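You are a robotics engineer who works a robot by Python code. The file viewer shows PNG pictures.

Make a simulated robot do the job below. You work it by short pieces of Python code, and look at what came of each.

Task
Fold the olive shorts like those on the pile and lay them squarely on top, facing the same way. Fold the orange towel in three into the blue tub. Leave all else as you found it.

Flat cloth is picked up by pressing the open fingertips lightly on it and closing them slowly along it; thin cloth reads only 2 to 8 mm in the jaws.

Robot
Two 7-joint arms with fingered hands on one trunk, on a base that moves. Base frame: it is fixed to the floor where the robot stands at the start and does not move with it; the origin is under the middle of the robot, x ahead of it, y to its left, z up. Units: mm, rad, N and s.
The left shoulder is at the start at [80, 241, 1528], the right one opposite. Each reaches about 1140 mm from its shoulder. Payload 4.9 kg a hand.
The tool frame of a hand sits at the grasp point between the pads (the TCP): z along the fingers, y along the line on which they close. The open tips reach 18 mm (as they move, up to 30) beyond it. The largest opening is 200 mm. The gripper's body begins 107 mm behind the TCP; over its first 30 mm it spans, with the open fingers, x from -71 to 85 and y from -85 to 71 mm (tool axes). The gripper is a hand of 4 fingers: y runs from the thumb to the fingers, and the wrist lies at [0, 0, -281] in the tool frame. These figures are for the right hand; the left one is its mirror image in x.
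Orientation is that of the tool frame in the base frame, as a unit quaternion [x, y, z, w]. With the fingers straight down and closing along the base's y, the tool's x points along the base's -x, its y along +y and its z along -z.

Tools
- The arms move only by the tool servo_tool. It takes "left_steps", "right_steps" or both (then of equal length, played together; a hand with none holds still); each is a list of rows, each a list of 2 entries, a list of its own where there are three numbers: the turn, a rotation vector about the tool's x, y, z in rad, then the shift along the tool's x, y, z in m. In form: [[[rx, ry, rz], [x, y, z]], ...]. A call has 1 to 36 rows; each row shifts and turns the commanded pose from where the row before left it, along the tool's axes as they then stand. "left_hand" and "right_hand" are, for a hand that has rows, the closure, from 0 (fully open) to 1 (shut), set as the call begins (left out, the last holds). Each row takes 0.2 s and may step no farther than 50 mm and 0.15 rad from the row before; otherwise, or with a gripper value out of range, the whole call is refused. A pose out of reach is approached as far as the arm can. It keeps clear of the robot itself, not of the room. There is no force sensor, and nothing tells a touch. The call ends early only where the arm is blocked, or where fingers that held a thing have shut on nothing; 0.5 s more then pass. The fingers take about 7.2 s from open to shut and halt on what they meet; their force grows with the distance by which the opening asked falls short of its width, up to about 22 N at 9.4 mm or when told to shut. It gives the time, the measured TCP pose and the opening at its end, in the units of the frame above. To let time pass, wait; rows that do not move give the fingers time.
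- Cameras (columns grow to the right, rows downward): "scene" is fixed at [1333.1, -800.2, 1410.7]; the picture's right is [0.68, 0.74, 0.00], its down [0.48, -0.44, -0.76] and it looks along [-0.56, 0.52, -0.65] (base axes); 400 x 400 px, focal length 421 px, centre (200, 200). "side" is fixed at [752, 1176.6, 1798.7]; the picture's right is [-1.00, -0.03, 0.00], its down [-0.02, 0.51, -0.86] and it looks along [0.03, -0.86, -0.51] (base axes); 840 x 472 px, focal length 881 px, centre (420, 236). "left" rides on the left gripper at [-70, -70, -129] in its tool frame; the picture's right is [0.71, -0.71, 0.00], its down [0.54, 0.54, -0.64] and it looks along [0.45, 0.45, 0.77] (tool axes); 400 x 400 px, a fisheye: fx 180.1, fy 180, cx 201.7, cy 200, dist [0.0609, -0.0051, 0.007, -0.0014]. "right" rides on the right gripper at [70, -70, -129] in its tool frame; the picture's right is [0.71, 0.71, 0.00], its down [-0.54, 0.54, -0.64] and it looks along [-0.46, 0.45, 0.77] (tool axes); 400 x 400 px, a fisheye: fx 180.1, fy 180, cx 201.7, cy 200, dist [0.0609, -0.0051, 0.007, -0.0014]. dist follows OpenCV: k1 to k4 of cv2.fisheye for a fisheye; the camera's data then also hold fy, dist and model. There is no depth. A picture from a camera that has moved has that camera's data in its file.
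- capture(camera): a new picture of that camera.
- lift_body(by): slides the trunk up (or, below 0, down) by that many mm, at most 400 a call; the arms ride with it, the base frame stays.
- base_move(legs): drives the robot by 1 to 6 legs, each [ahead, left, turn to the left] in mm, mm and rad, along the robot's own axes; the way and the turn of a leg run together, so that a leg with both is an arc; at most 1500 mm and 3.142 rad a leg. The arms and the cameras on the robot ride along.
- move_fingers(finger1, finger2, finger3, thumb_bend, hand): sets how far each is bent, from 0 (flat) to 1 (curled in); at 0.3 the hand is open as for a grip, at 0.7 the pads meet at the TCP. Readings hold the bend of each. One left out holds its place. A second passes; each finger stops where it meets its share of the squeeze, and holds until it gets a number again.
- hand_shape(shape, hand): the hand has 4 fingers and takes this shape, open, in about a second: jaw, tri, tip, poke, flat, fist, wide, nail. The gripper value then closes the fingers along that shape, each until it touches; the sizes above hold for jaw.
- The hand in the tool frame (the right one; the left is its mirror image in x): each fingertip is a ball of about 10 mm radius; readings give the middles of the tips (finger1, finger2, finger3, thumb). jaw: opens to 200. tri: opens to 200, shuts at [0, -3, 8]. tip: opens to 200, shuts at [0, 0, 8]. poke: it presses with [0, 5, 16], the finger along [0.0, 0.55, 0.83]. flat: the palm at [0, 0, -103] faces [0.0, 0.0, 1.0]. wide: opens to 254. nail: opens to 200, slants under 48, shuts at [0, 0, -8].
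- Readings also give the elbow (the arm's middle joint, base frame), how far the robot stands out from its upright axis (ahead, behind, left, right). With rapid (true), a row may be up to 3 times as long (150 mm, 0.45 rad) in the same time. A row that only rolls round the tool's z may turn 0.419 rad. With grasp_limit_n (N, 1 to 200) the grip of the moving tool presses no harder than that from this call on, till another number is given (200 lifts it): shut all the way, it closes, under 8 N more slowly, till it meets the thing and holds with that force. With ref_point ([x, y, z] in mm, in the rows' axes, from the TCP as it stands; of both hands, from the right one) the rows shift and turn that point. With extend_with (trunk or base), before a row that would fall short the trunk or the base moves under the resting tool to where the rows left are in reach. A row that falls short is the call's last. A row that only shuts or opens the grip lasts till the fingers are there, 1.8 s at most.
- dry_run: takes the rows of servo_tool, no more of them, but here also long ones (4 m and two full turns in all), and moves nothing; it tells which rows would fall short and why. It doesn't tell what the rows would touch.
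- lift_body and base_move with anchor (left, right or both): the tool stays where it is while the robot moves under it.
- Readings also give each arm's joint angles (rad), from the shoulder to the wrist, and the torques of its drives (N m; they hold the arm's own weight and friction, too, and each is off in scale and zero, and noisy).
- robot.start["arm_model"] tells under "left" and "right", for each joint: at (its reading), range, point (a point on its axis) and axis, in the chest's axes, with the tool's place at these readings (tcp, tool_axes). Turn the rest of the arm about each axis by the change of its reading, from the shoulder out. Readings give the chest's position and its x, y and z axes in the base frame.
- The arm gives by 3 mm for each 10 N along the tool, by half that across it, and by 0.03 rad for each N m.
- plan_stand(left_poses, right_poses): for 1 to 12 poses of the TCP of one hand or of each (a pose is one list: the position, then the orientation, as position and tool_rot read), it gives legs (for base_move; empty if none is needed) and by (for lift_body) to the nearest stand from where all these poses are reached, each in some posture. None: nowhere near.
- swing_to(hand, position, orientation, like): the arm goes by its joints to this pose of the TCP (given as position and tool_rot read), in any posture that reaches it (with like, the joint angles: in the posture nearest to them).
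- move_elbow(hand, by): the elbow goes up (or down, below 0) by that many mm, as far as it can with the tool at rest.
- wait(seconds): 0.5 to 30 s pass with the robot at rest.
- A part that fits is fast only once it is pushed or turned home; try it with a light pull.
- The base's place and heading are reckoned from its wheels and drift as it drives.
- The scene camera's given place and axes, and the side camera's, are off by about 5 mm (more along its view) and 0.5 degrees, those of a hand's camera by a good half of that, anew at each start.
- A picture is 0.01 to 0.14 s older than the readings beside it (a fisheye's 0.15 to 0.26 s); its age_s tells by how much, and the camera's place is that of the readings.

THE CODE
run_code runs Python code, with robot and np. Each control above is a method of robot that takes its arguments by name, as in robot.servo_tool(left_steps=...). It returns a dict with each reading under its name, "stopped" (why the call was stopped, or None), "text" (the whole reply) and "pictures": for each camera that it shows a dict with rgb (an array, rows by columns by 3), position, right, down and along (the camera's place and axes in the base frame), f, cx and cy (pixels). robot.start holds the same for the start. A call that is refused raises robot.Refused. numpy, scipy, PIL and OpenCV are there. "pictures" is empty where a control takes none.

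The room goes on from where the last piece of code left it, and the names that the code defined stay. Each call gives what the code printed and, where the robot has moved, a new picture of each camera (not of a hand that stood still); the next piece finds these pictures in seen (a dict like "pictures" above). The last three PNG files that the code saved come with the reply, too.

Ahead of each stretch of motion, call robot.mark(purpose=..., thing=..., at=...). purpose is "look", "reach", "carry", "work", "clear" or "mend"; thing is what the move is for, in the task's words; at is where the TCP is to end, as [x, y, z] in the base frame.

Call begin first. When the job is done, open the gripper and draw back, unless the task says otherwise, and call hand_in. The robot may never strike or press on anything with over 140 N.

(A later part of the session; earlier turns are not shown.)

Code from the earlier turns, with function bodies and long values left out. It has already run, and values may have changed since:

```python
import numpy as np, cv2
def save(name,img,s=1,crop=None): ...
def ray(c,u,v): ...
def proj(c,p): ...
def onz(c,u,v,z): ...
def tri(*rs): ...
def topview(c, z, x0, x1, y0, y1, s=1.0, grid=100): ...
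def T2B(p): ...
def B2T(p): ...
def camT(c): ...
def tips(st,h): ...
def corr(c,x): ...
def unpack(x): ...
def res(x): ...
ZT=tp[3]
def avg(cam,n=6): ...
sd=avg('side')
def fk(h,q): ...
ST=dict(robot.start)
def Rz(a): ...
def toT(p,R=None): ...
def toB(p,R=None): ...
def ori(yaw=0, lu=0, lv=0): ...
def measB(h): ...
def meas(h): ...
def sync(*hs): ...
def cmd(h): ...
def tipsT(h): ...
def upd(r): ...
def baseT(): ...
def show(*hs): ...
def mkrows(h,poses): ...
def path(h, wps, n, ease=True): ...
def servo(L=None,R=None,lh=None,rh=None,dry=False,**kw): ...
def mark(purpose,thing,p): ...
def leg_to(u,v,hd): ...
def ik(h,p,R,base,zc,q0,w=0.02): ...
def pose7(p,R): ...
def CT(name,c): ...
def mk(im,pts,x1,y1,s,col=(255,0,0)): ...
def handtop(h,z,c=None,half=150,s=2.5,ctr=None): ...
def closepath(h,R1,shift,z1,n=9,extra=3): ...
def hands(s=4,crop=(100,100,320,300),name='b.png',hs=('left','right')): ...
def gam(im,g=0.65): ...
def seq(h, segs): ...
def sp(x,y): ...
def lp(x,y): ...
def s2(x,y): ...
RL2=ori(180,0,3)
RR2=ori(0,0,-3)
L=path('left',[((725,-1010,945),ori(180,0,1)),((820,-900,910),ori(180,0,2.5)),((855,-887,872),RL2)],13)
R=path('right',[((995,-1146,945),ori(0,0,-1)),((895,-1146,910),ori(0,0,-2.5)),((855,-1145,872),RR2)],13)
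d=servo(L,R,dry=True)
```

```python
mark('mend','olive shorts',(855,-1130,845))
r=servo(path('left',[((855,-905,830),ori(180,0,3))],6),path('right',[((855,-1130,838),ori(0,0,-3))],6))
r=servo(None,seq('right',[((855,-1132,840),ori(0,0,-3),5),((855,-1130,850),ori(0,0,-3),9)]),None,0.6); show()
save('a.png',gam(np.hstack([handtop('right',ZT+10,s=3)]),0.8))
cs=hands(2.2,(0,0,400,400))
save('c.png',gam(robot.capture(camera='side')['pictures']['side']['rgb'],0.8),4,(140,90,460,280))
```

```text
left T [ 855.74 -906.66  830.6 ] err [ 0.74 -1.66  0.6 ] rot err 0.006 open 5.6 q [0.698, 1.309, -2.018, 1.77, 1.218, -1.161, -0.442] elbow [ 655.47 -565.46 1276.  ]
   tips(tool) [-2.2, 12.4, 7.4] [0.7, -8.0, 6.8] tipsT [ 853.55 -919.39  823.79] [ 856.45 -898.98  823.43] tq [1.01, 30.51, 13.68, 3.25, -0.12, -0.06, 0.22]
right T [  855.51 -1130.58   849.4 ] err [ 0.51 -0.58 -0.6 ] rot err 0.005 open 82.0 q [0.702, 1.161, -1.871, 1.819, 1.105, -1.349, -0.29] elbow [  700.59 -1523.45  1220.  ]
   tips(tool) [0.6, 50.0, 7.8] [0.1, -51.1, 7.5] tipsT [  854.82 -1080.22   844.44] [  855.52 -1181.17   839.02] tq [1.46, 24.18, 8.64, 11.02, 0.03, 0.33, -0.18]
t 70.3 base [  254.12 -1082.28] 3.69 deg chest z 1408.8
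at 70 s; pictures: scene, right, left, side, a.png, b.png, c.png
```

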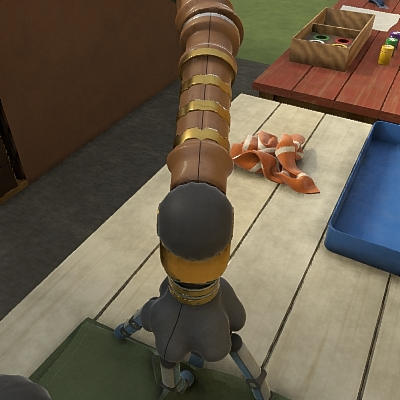

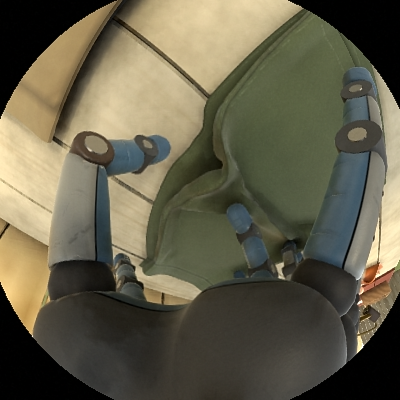

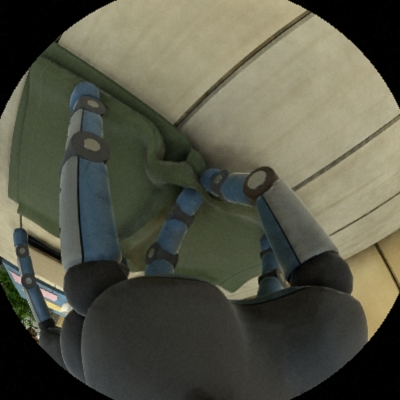

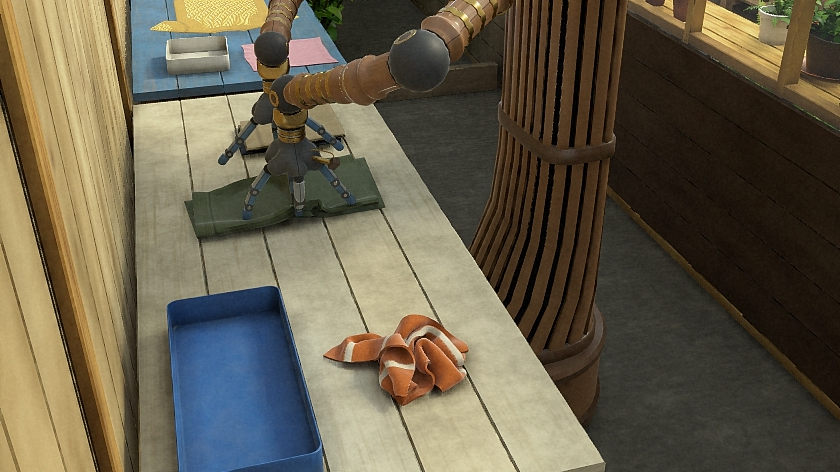

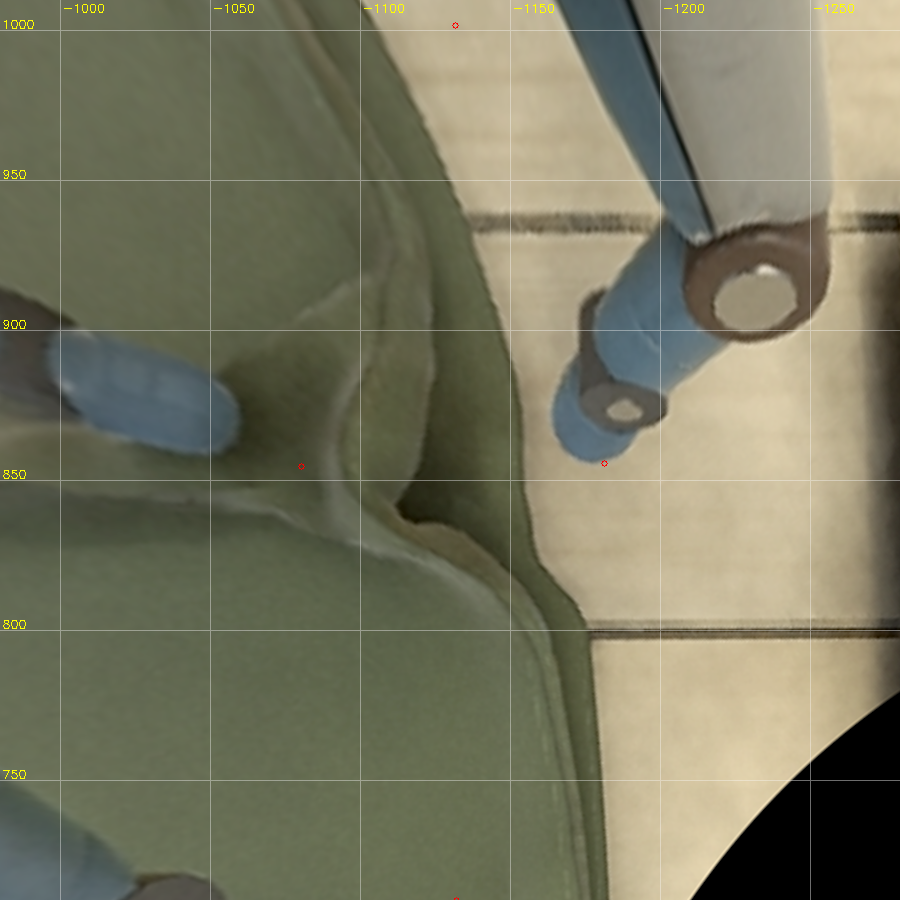

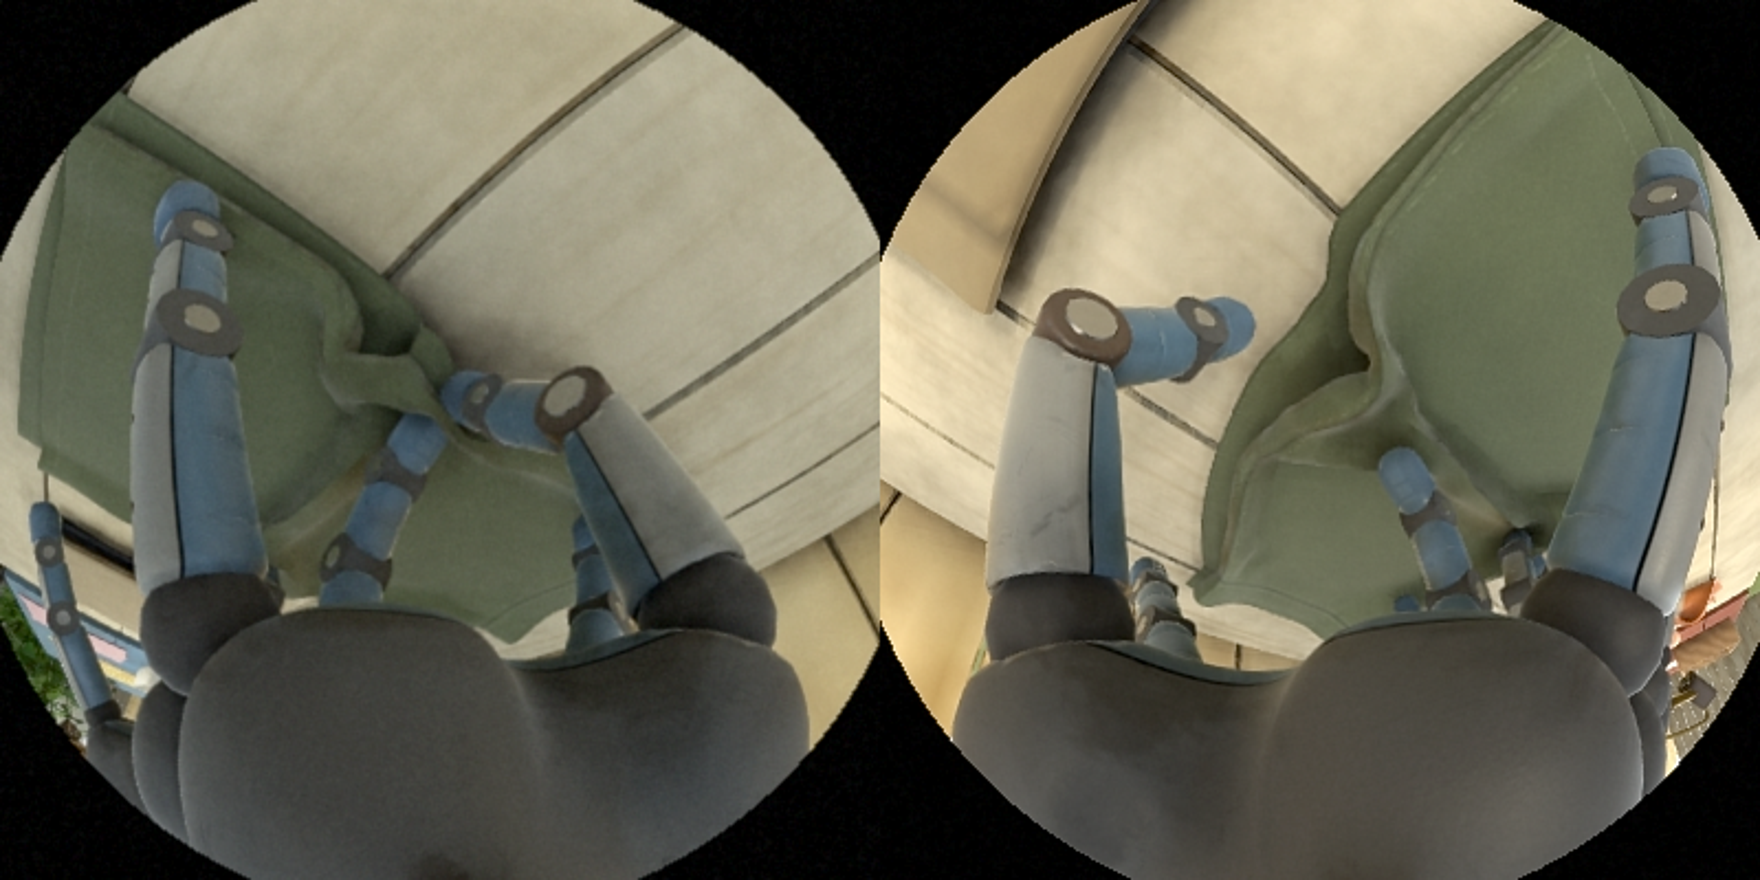

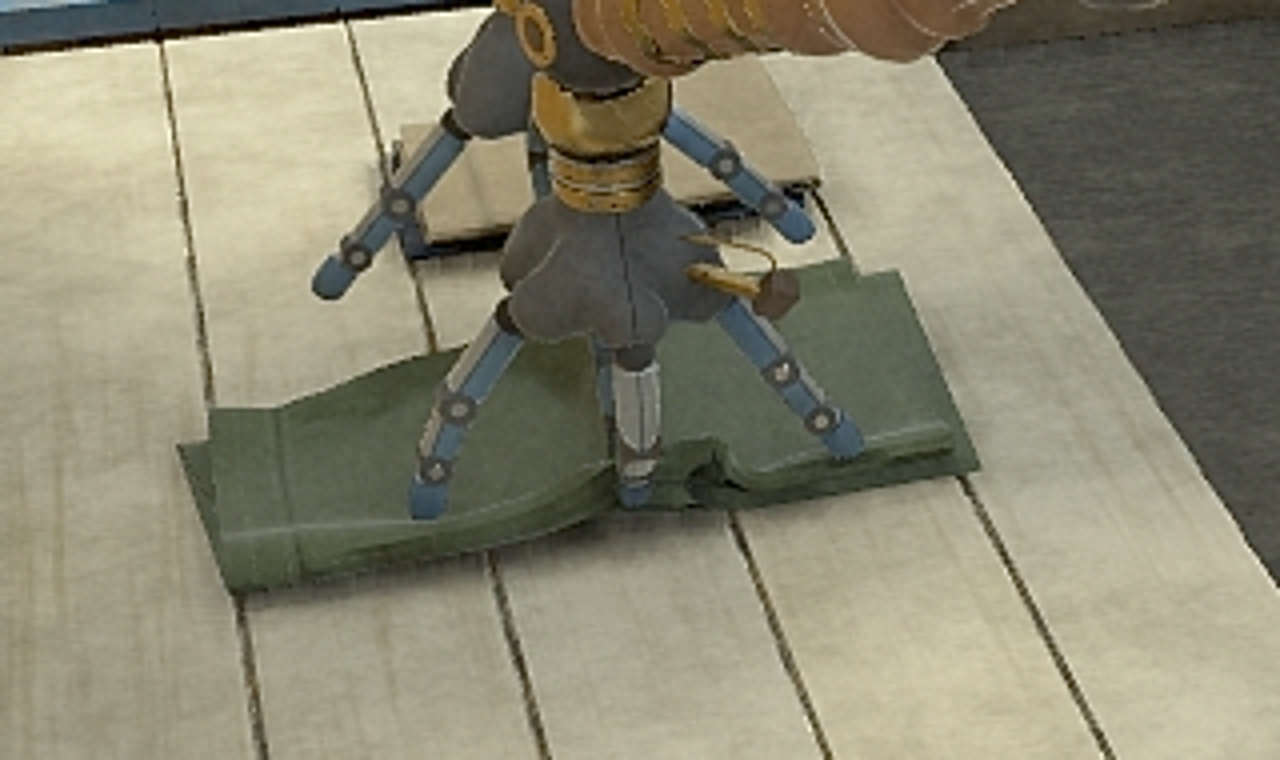

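```python
mark('mend','olive shorts',(848,-1096,818))
R1=seq('right',[((848,-1127,835),ori(0,0,-2),2),((848,-1127,816.5),ori(0,0,-1.5),3)])
d=servo(None,R1+seq('right',[((848,-1094,816.5),ori(0,0,-1.5),1)]),dry=True)
if 'every row is in reach' in d['text']:
    r=servo(None,R1); show('right')
    r=servo(None,closepath('right',ori(0,0,-1.5),(0,33,0),816.5,n=14,extra=2),None,1); show('right')
    c=robot.capture(camera='right')['pictures']['right']; save('b.png',gam(c['rgb'][20:320,60:360],0.8),3.5)
```

```text
every row is in reach
right fingertips at the last pose, as now bent (base frame): [[1014.0, -846.0, 829.0], [1137.0, -753.0, 809.0], [1291.0, -755.0, 829.0], [1168.0, -848.0, 807.0]]
right T [  848.13 -1127.1    820.  ] err [ 0.13 -0.1   3.5 ] rot err 0.005 open 83.1 q [0.679, 1.127, -1.904, 1.782, 1.059, -1.339, -0.279] elbow [  699.28 -1511.44  1205.  ]
   tips(tool) [0.8, 50.3, 6.9] [0.1, -51.1, 7.5] tipsT [  847.25 -1076.62   814.61] [  848.15 -1177.95   810.97] tq [0.55, 21.63, 5.49, 9.38, -0.26, 0.17, -0.24]
t 71.8 base [  254.12 -1082.28] 3.69 deg chest z 1409.1
right T [  848.24 -1093.77   818.6 ] err [0.24 0.23 2.1 ] rot err 0.005 open 20.1 q [0.604, 1.117, -1.88, 1.747, 1.061, -1.346, -0.243] elbow [  712.44 -1484.19  1201.  ]
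   tips(tool) [0.1, 13.5, 4.0] [-0.2, -13.2, 5.2] tipsT [  848.13 -1080.16   815.01] [  848.48 -1106.81   813.01] tq [0.35, 21.05, 4.92, 9.36, -0.04, 0.32, -0.24]
t 75.6 base [  254.12 -1082.28] 3.69 deg chest z 1408.4
at 76 s; pictures: scene, right, side, b.png
```

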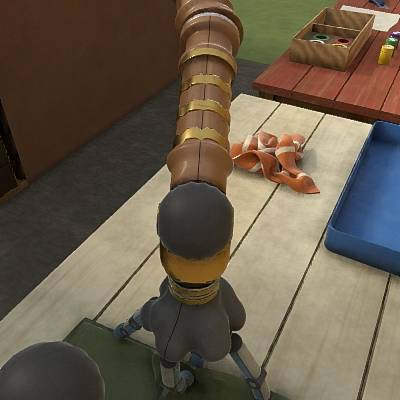

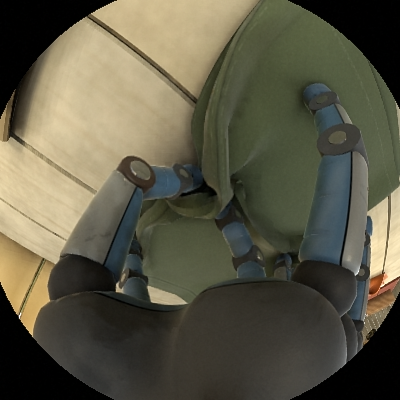

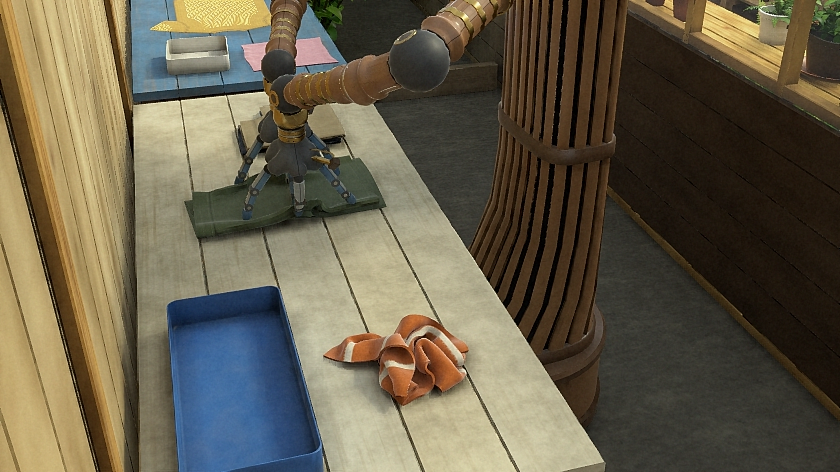

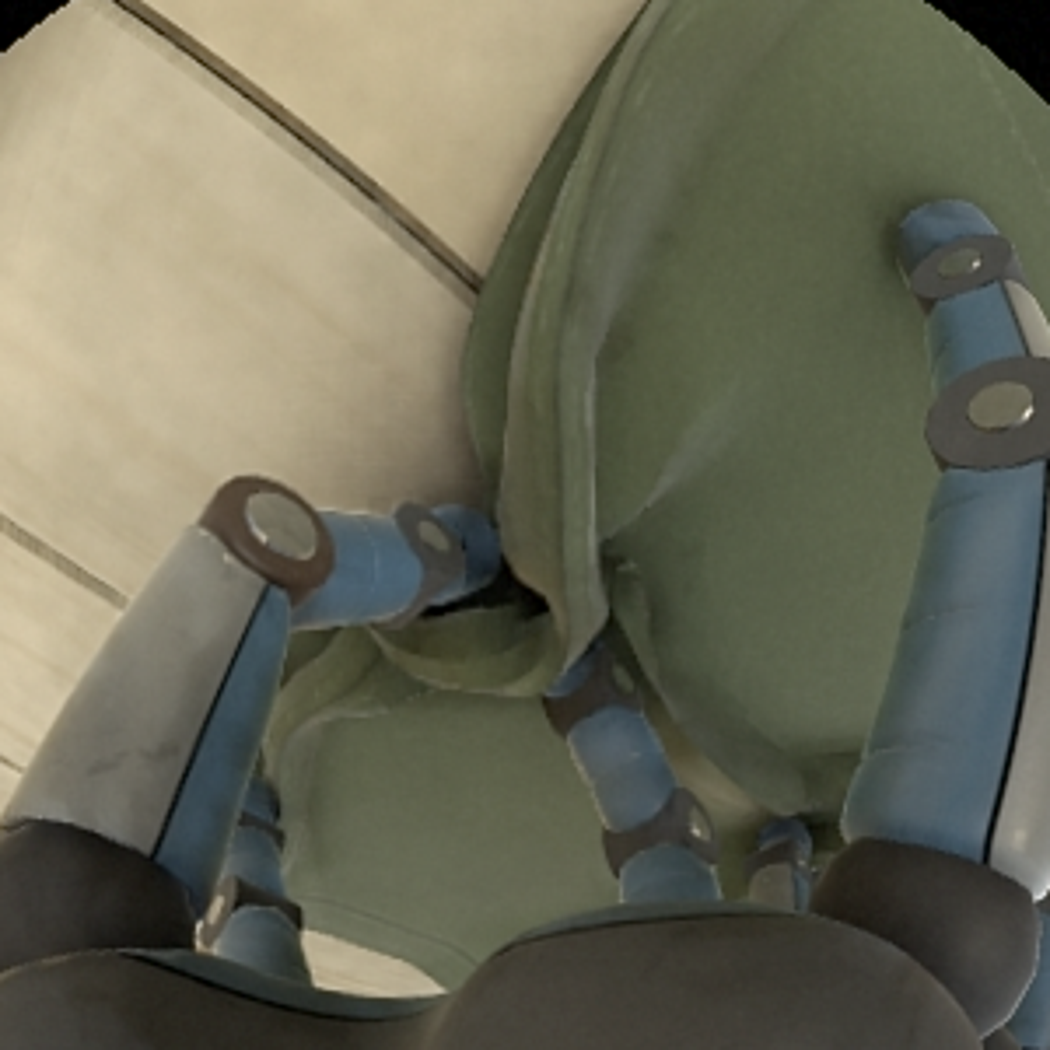

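```python
mark('carry','olive shorts',(852,-1100,915))
r=servo(path('left',[((852,-903,915),ori(180,0,3))],7),path('right',[((852,-1097,915),ori(0,0,-3))],7)); show()
cs=hands(2.2,(0,0,400,400))
save('c.png',gam(robot.capture(camera='side')['pictures']['side']['rgb'],0.8),4,(140,90,460,280))
```

```text
left T [ 853.33 -904.07  916.  ] err [ 1.33 -1.07  1.  ] rot err 0.004 open 5.6 q [0.733, 1.415, -1.932, 1.895, 1.312, -1.239, -0.41] elbow [ 655.7  -545.54 1326.  ]
   tips(tool) [-2.2, 12.4, 7.4] [0.7, -8.0, 6.8] tipsT [ 851.14 -916.82  909.21] [ 854.04 -896.41  908.82] tq [1.23, 30.82, 14.17, 1.69, -0.19, -0.48, 0.2]
right T [  852.3  -1096.15   913.9 ] err [ 0.3   0.85 -1.1 ] rot err 0.002 open 19.6 q [0.635, 1.215, -1.778, 1.876, 1.176, -1.44, -0.211] elbow [  723.6 -1504.7  1246. ]
   tips(tool) [0.1, 13.5, 4.0] [1.0, -12.9, 4.8] tipsT [  852.19 -1082.46   910.62] [  851.29 -1108.78   908.43] tq [0.99, 25.21, 8.81, 9.02, -0.2, -0.04, -0.16]
t 78.1 base [  254.12 -1082.28] 3.69 deg chest z 1409.9
at 78 s; pictures: scene, right, left, side, b.png, c.png
```

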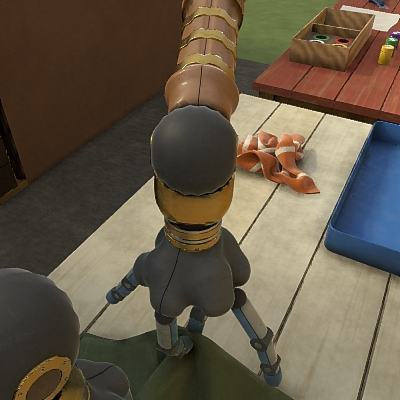

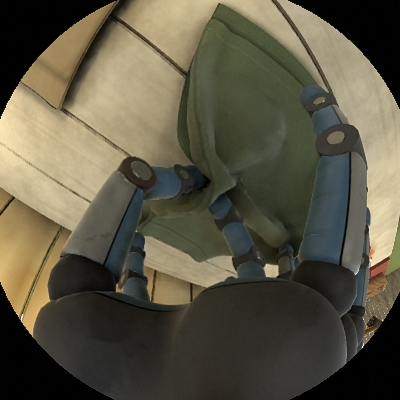

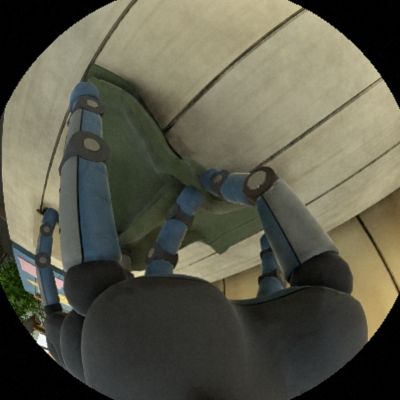

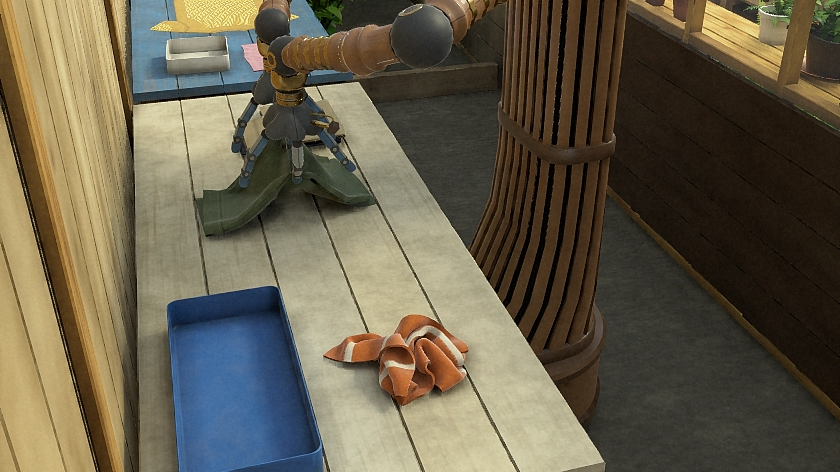

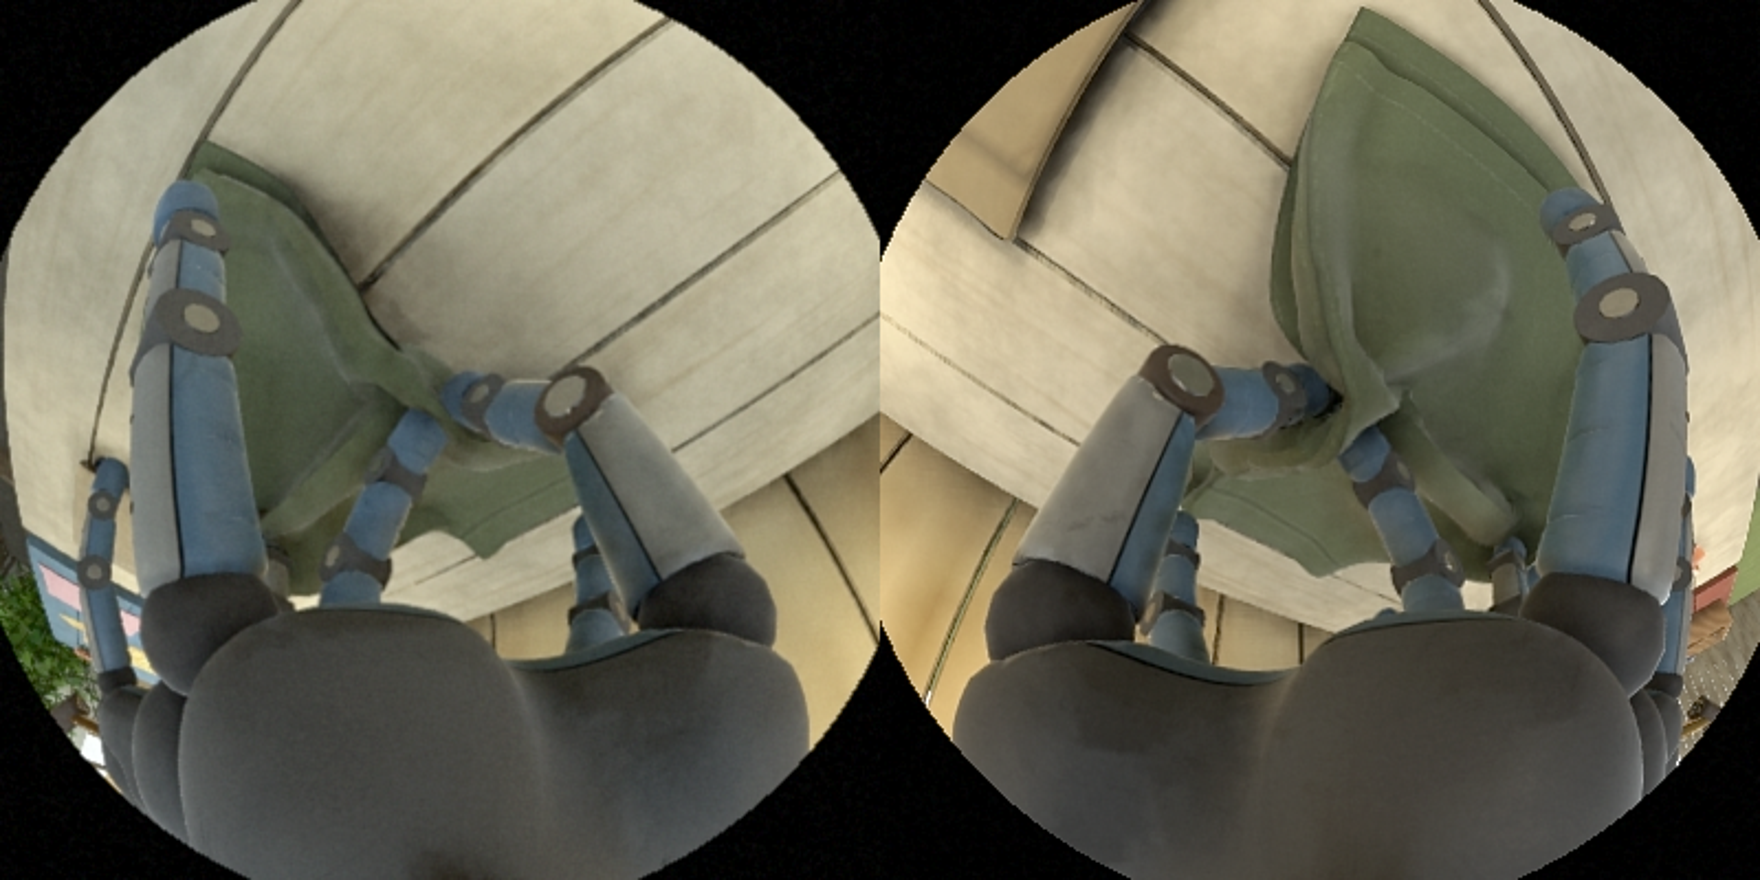

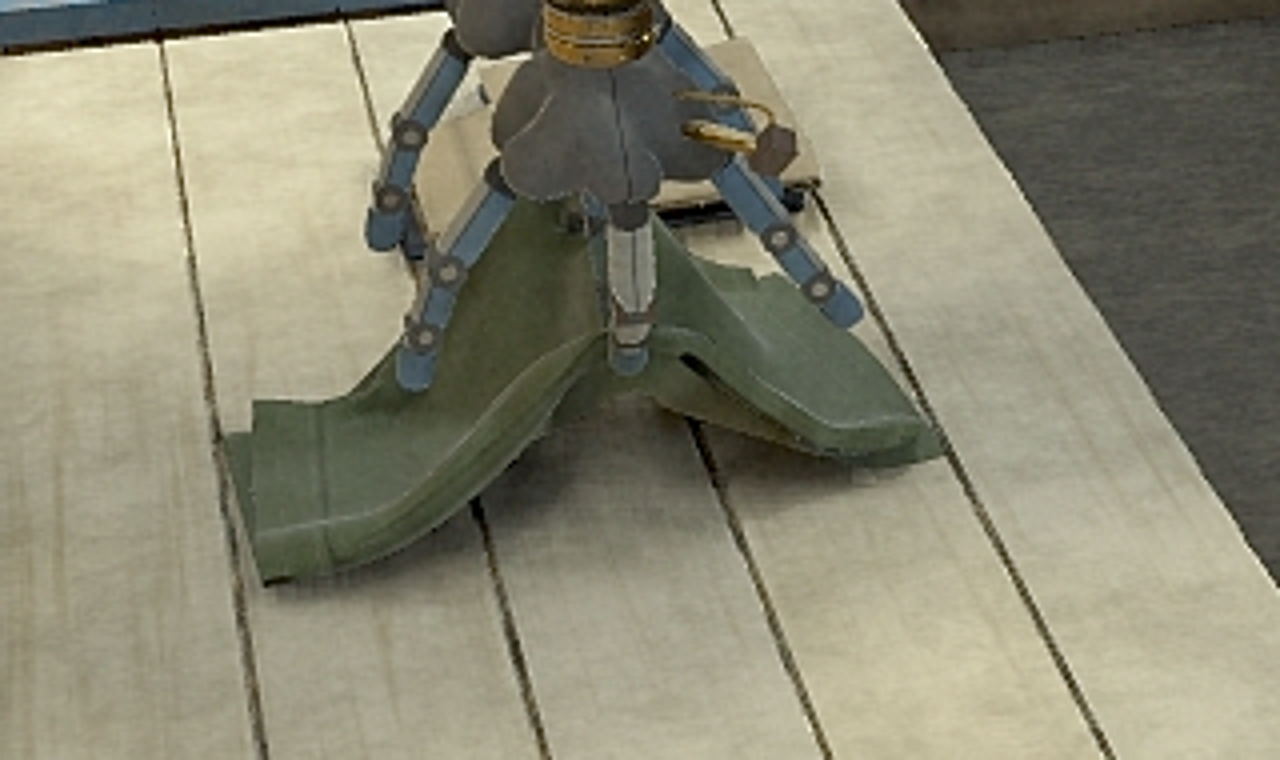

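```python
mark('carry','olive shorts',(940,-1192,1125))
L=path('left',[((868,-910,1020),ori(180,0,3)),((915,-950,1095),ori(180,0,3)),((965,-998,1122),ori(180,0,3))],14)
R=[(p+[0,-195,0],ori(0,0,-3)) for p,_ in L]
d=servo(L,R,dry=True)
if 'every row is in reach' in d['text']:
    r=servo(L,R); show()
    save('c.png',gam(robot.capture(camera='side')['pictures']['side']['rgb'],0.8),4,(140,20,460,260))
```

```text
every row is in reach
left fingertips at the last pose, as now bent (base frame): [[1115.0, -713.0, 1120.0], [1237.0, -686.0, 1116.0], [1345.0, -638.0, 1117.0], [1232.0, -667.0, 1115.0]]
right fingertips at the last pose, as now bent (base frame): [[1185.0, -893.0, 1115.0], [1291.0, -845.0, 1118.0], [1404.0, -821.0, 1115.0], [1299.0, -868.0, 1115.0]]
left T [  965.9 -1001.6  1122.4] err [ 0.9 -3.6  0.4] rot err 0.006 open 5.5 q [0.464, 1.634, -1.641, 1.611, 1.649, -1.456, -0.494] elbow [ 726.63 -643.59 1434.  ]
   tips(tool) [-2.2, 12.4, 7.4] [-0.3, -8.9, 6.6] tipsT [  963.69 -1014.33  1115.59] [ 965.6  -993.02 1115.39] tq [2.75, 36.69, 15.47, -1.69, -0.42, -0.47, 0.21]
right T [  965.79 -1194.41  1120.6 ] err [ 0.79 -1.41 -1.4 ] rot err 0.004 open 19.5 q [0.717, 1.452, -1.471, 1.749, 1.494, -1.641, -0.485] elbow [  729.17 -1551.79  1361.  ]
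   tips(tool) [0.1, 13.5, 4.0] [1.0, -12.9, 4.8] tipsT [  965.68 -1180.71  1117.32] [  964.78 -1207.03  1115.12] tq [2.12, 31.54, 9.54, 4.96, -0.33, 0.02, -0.23]
t 81.6 base [  254.12 -1082.28] 3.69 deg chest z 1409.0
at 82 s; pictures: scene, right, left, side, c.png
```

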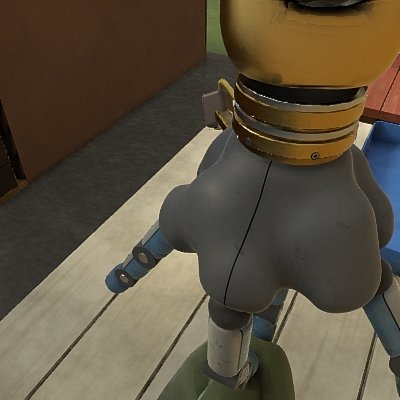

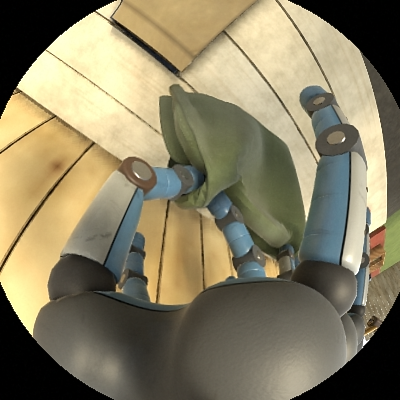

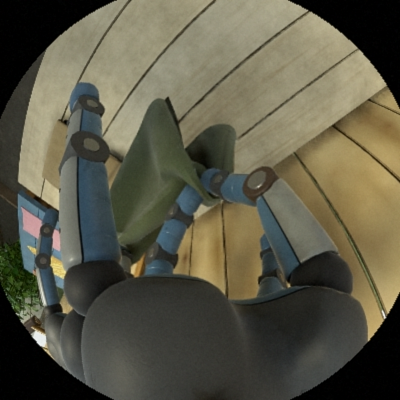

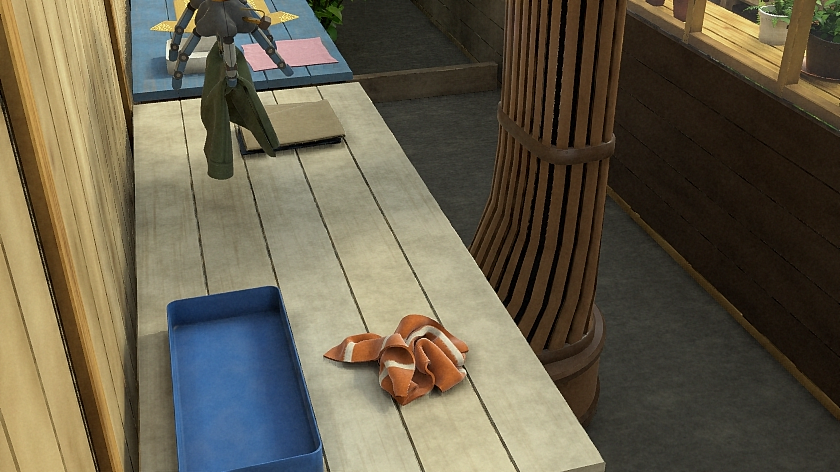

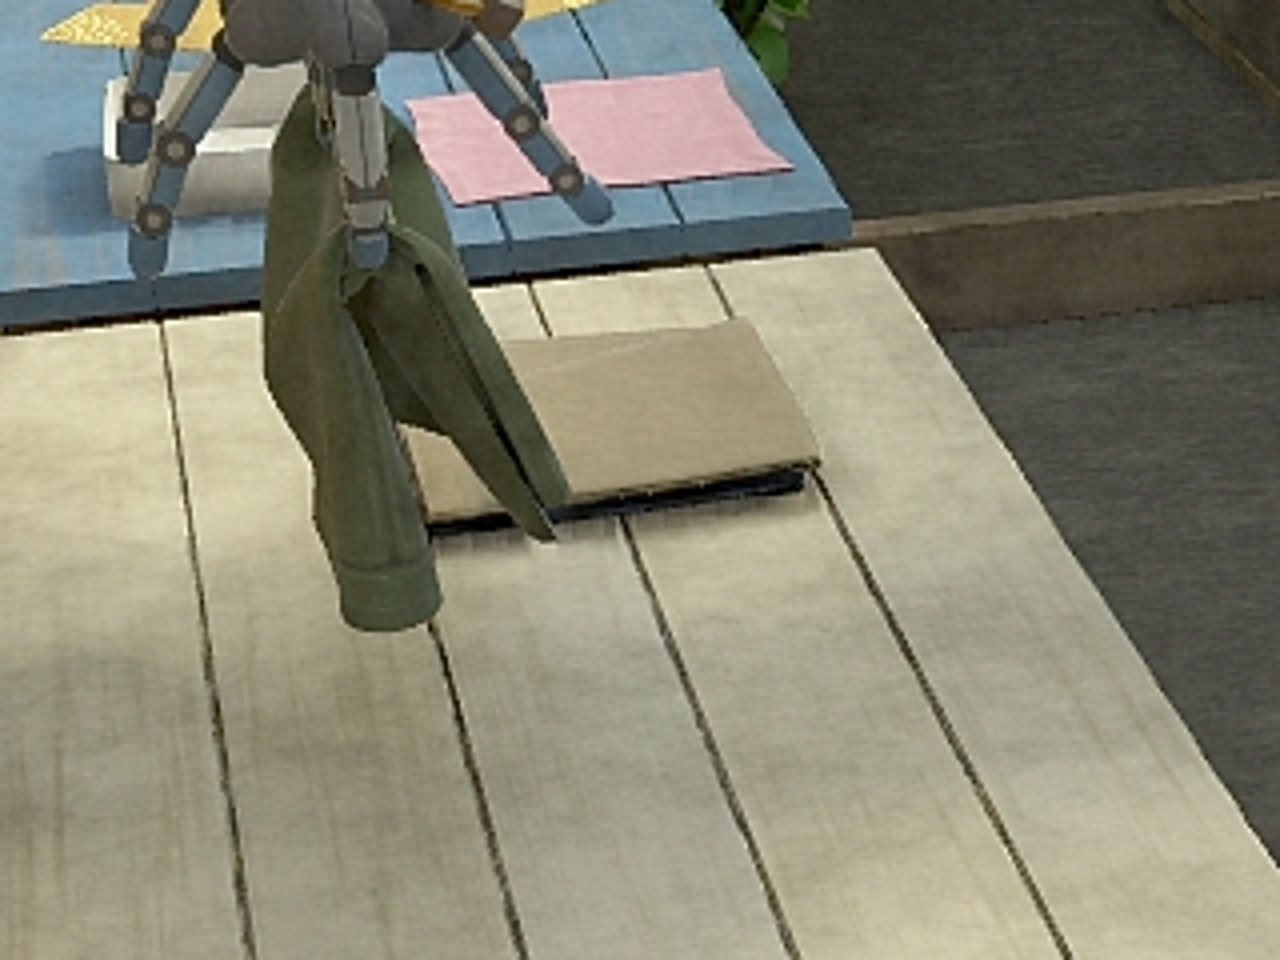

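```python
mark('carry','olive shorts',(937,-1494,1121))
r=upd(robot.base_move(legs=[leg_to(226,-1390,3.69)])); sync(); show()
cl=avg('left',3); cr=avg('right',3)
PILE=[(929,-1274),(927,-1457),(890,-1459),(665,-1280),(664,-1548),(861,-1545)]
a=mk(gam(topview(CT('left',cl),823,580,1160,-1720,-1120,1.4,50),0.8),PILE,1160,-1120,1.4)
b=mk(gam(topview(CT('right',cr),823,580,1160,-1720,-1120,1.4,50),0.8),PILE,1160,-1120,1.4)
save('a.png',np.hstack([a,b]))
save('b.png',gam(np.hstack([cl['rgb'],cr['rgb']]),0.8),2.2)
save('c.png',gam(robot.capture(camera='side')['pictures']['side']['rgb'],0.8),5,(160,0,400,180))
```

```text
left T [  938.46 -1312.47  1122.6 ] err [0. 0. 0.] rot err 0.000 open 5.5 q [0.466, 1.632, -1.639, 1.613, 1.649, -1.452, -0.496] elbow [ 696.94 -954.88 1434.  ]
   tips(tool) [-2.2, 12.4, 7.4] [-0.3, -8.9, 6.6] tipsT [  936.34 -1325.26  1115.86] [  938.08 -1303.93  1115.54] tq [2.57, 36.71, 15.53, -2.2, -0.38, -0.61, 0.16]
right T [  939.93 -1505.27  1120.7 ] err [0. 0. 0.] rot err 0.000 open 19.5 q [0.717, 1.454, -1.471, 1.749, 1.494, -1.641, -0.483] elbow [  706.45 -1864.32  1361.  ]
   tips(tool) [0.1, 13.5, 4.0] [1.0, -12.9, 4.8] tipsT [  939.75 -1491.58  1117.42] [  939.   -1517.91  1115.23] tq [2.31, 30.12, 10.03, 4.36, -0.07, 0.0, -0.16]
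t 85.9 base [  228.97 -1395.49] 4.21 deg chest z 1409.0
at 88 s; pictures: scene, right, left, side, a.png, b.png, c.png
```

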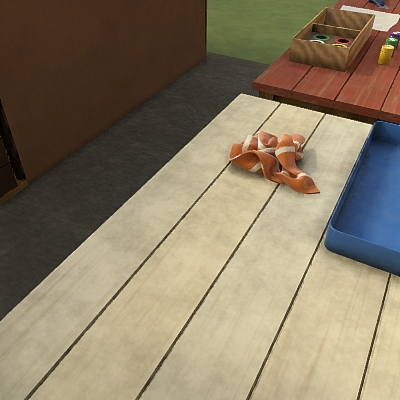

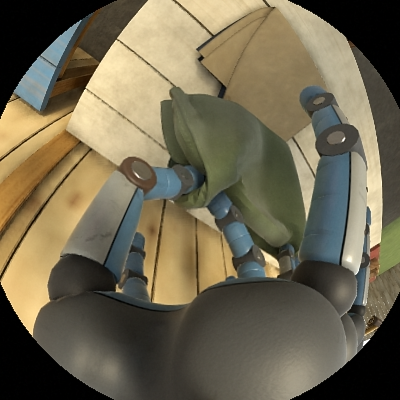

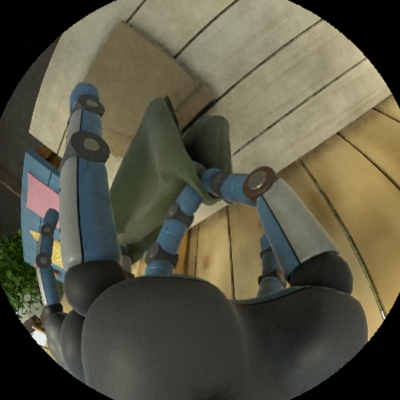

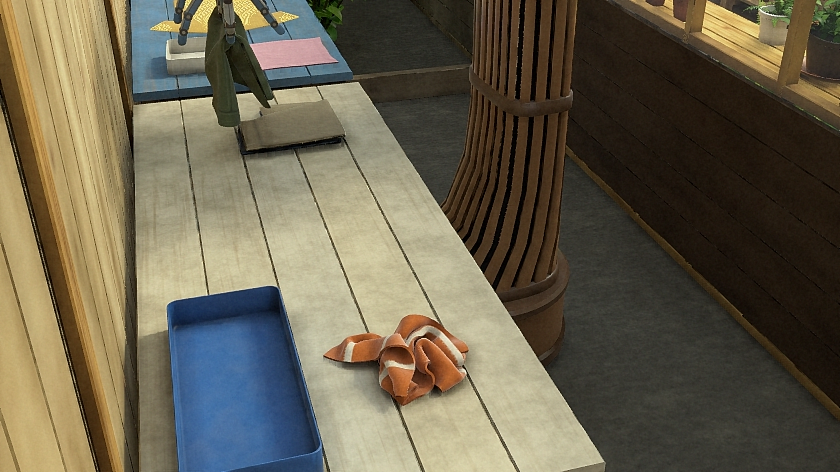

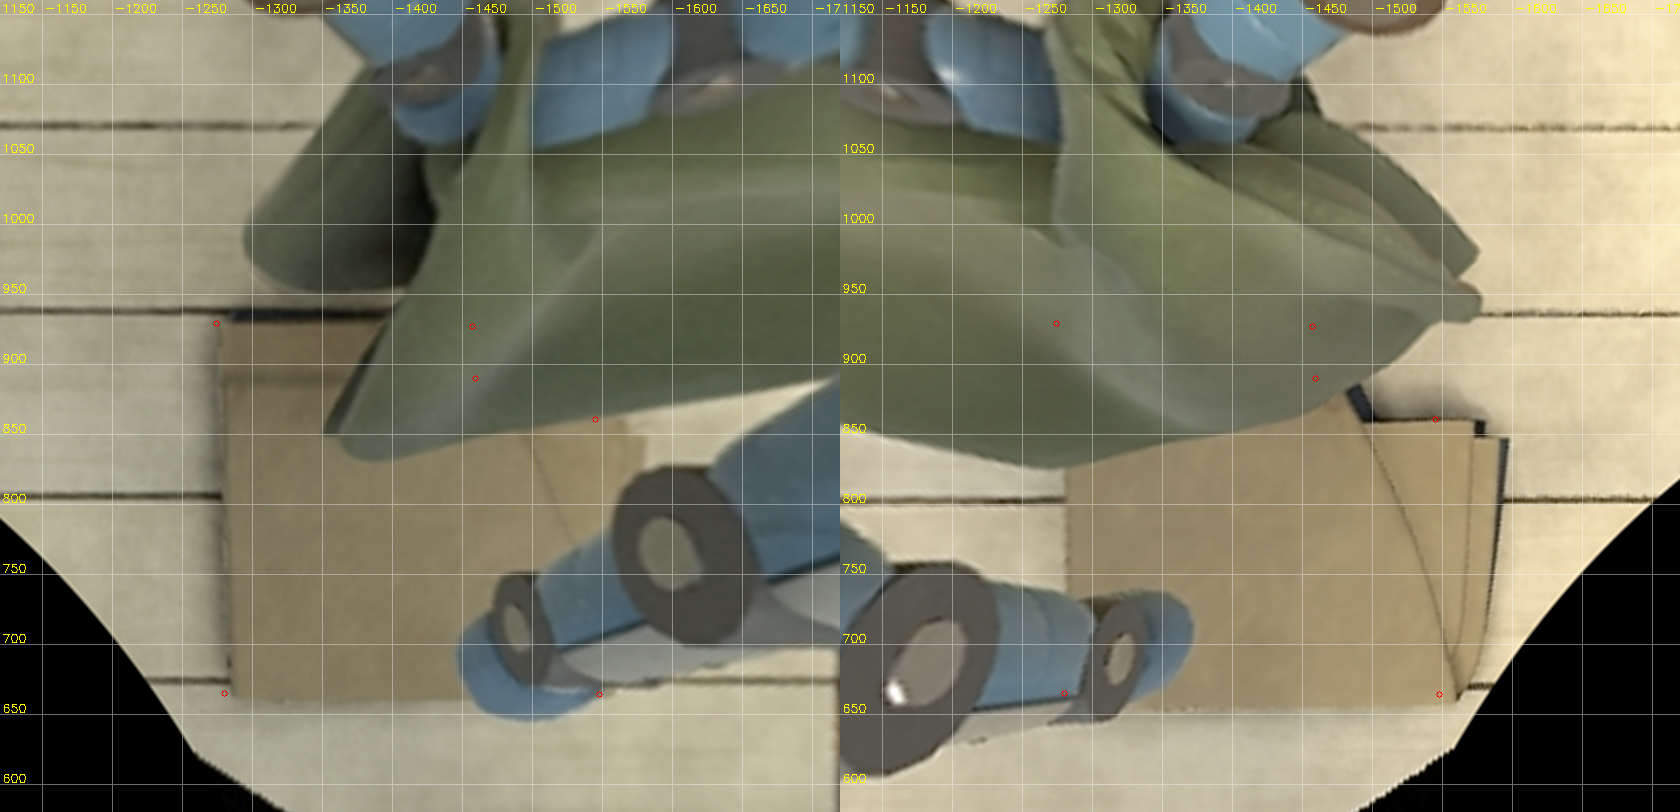

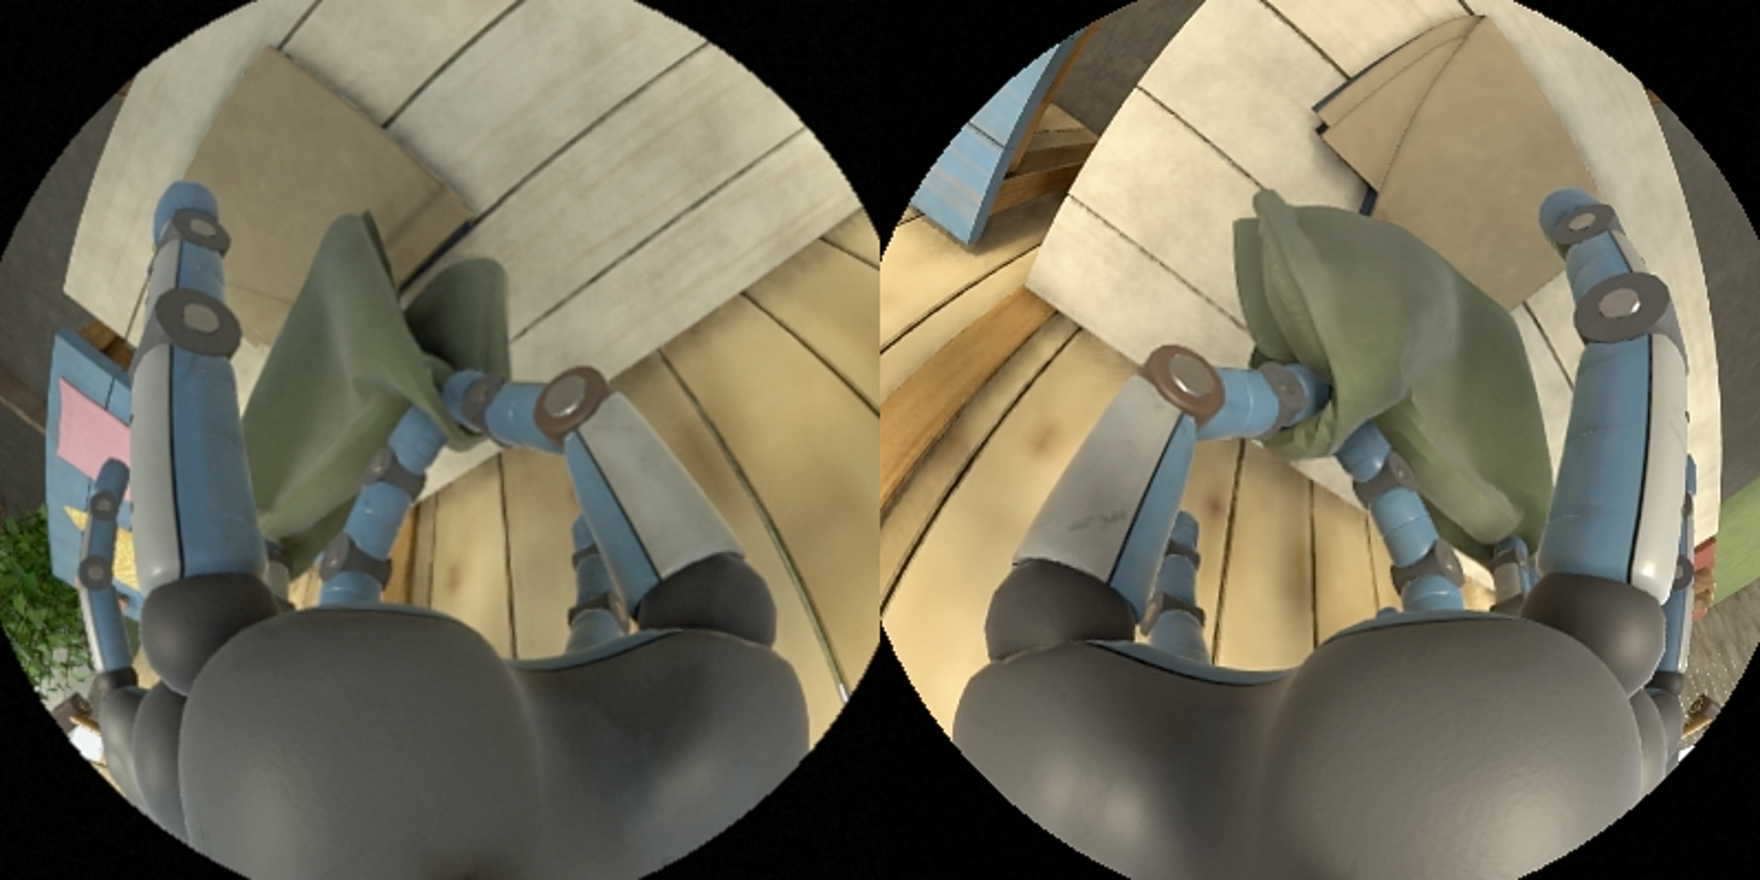

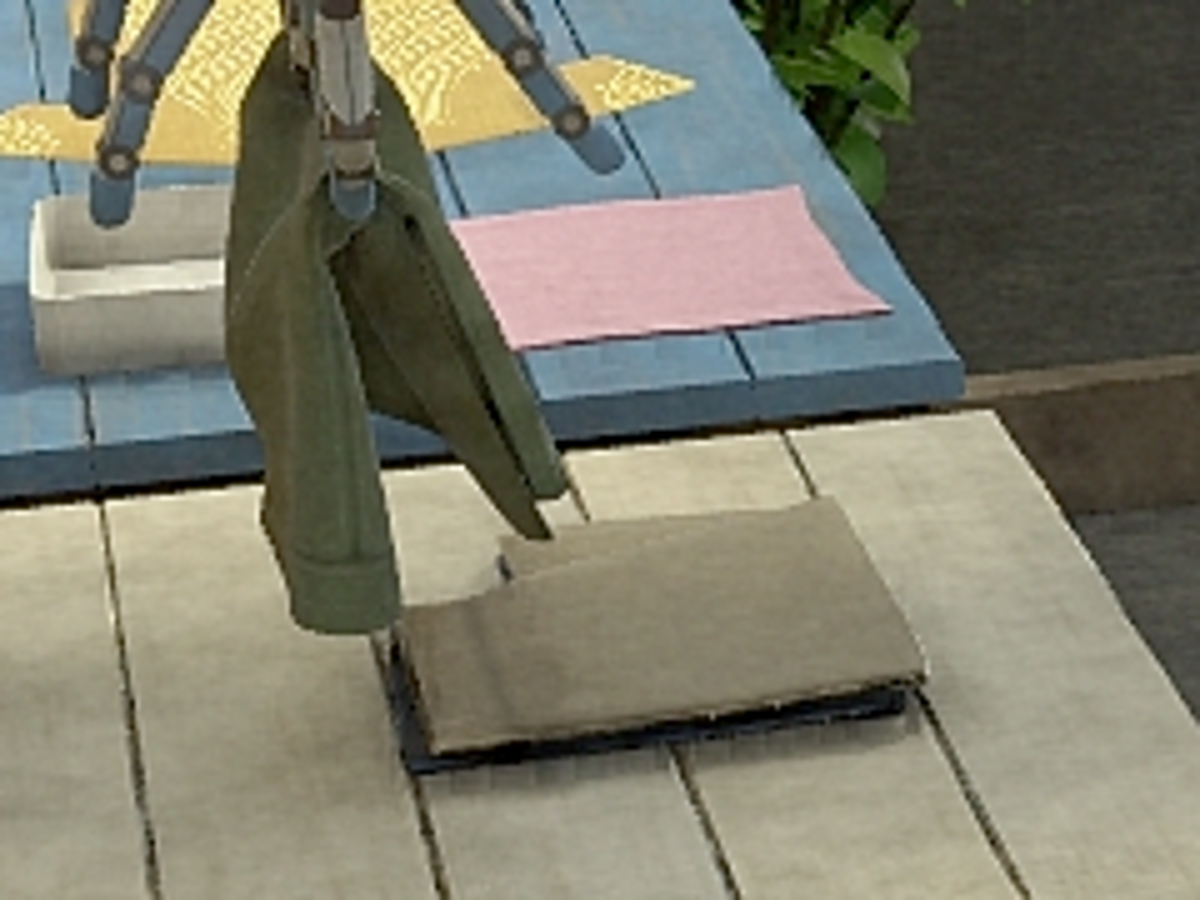

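```python
CL=CT('left',cl); CR=CT('right',cr); CS3=CT('side',sd)
def s5(x,y): return ray(CS3,160+x/5,y/5)
def l2(x,y): return ray(CL,x/2.2,y/2.2)
def r2(x,y): return ray(CR,(x-880)/2.2,y/2.2)
print('waist left',tri(s5(345,632),l2(490,259)))
print('hem inner low',tri(s5(548,538),l2(368,210)))
print('hem inner top',tri(s5(560,497),l2(338,216)))
print('pile nearR',tri(s5(833,497),r2(1485,14)))
print('pile hemR',tri(s5(500,537),r2(1325,130)))
print('pile waistL',tri(s5(432,752),l2(472,218)))
print('pile nearL',tri(s5(925,675),l2(270,45)))
for z in (890,910,930):
    for q in((1235,222),(1262,190)):
        o,d=r2(*q); print(z,o+d*(z-o[2])/d[2])
```

```text
waist left (array([  964.6 , -1289.45,   880.13]), [2.6, 2.6])
hem inner low (array([  854.02, -1327.77,   905.76]), [0.9, 0.9])
hem inner top (array([  841.9 , -1343.64,   921.79]), [3.2, 3.2])
pile nearR (array([  659.83, -1562.09,   819.73]), [2.3, 2.3])
pile hemR (array([  854.96, -1573.92,   810.02]), [2.8, 2.8])
pile waistL (array([  931.45, -1282.02,   811.84]), [1.6, 1.6])
pile nearL (array([  663.72, -1285.5 ,   822.67]), [0.4, 0.4])
890 [  963.05 -1576.08   890.  ]
890 [  926.86 -1577.21   890.  ]
910 [  957.93 -1576.32   910.  ]
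910 [  923.77 -1577.39   910.  ]
930 [  952.81 -1576.56   930.  ]
930 [  920.69 -1577.56   930.  ]
at 88 s; pictures: none, as the robot has not moved
```

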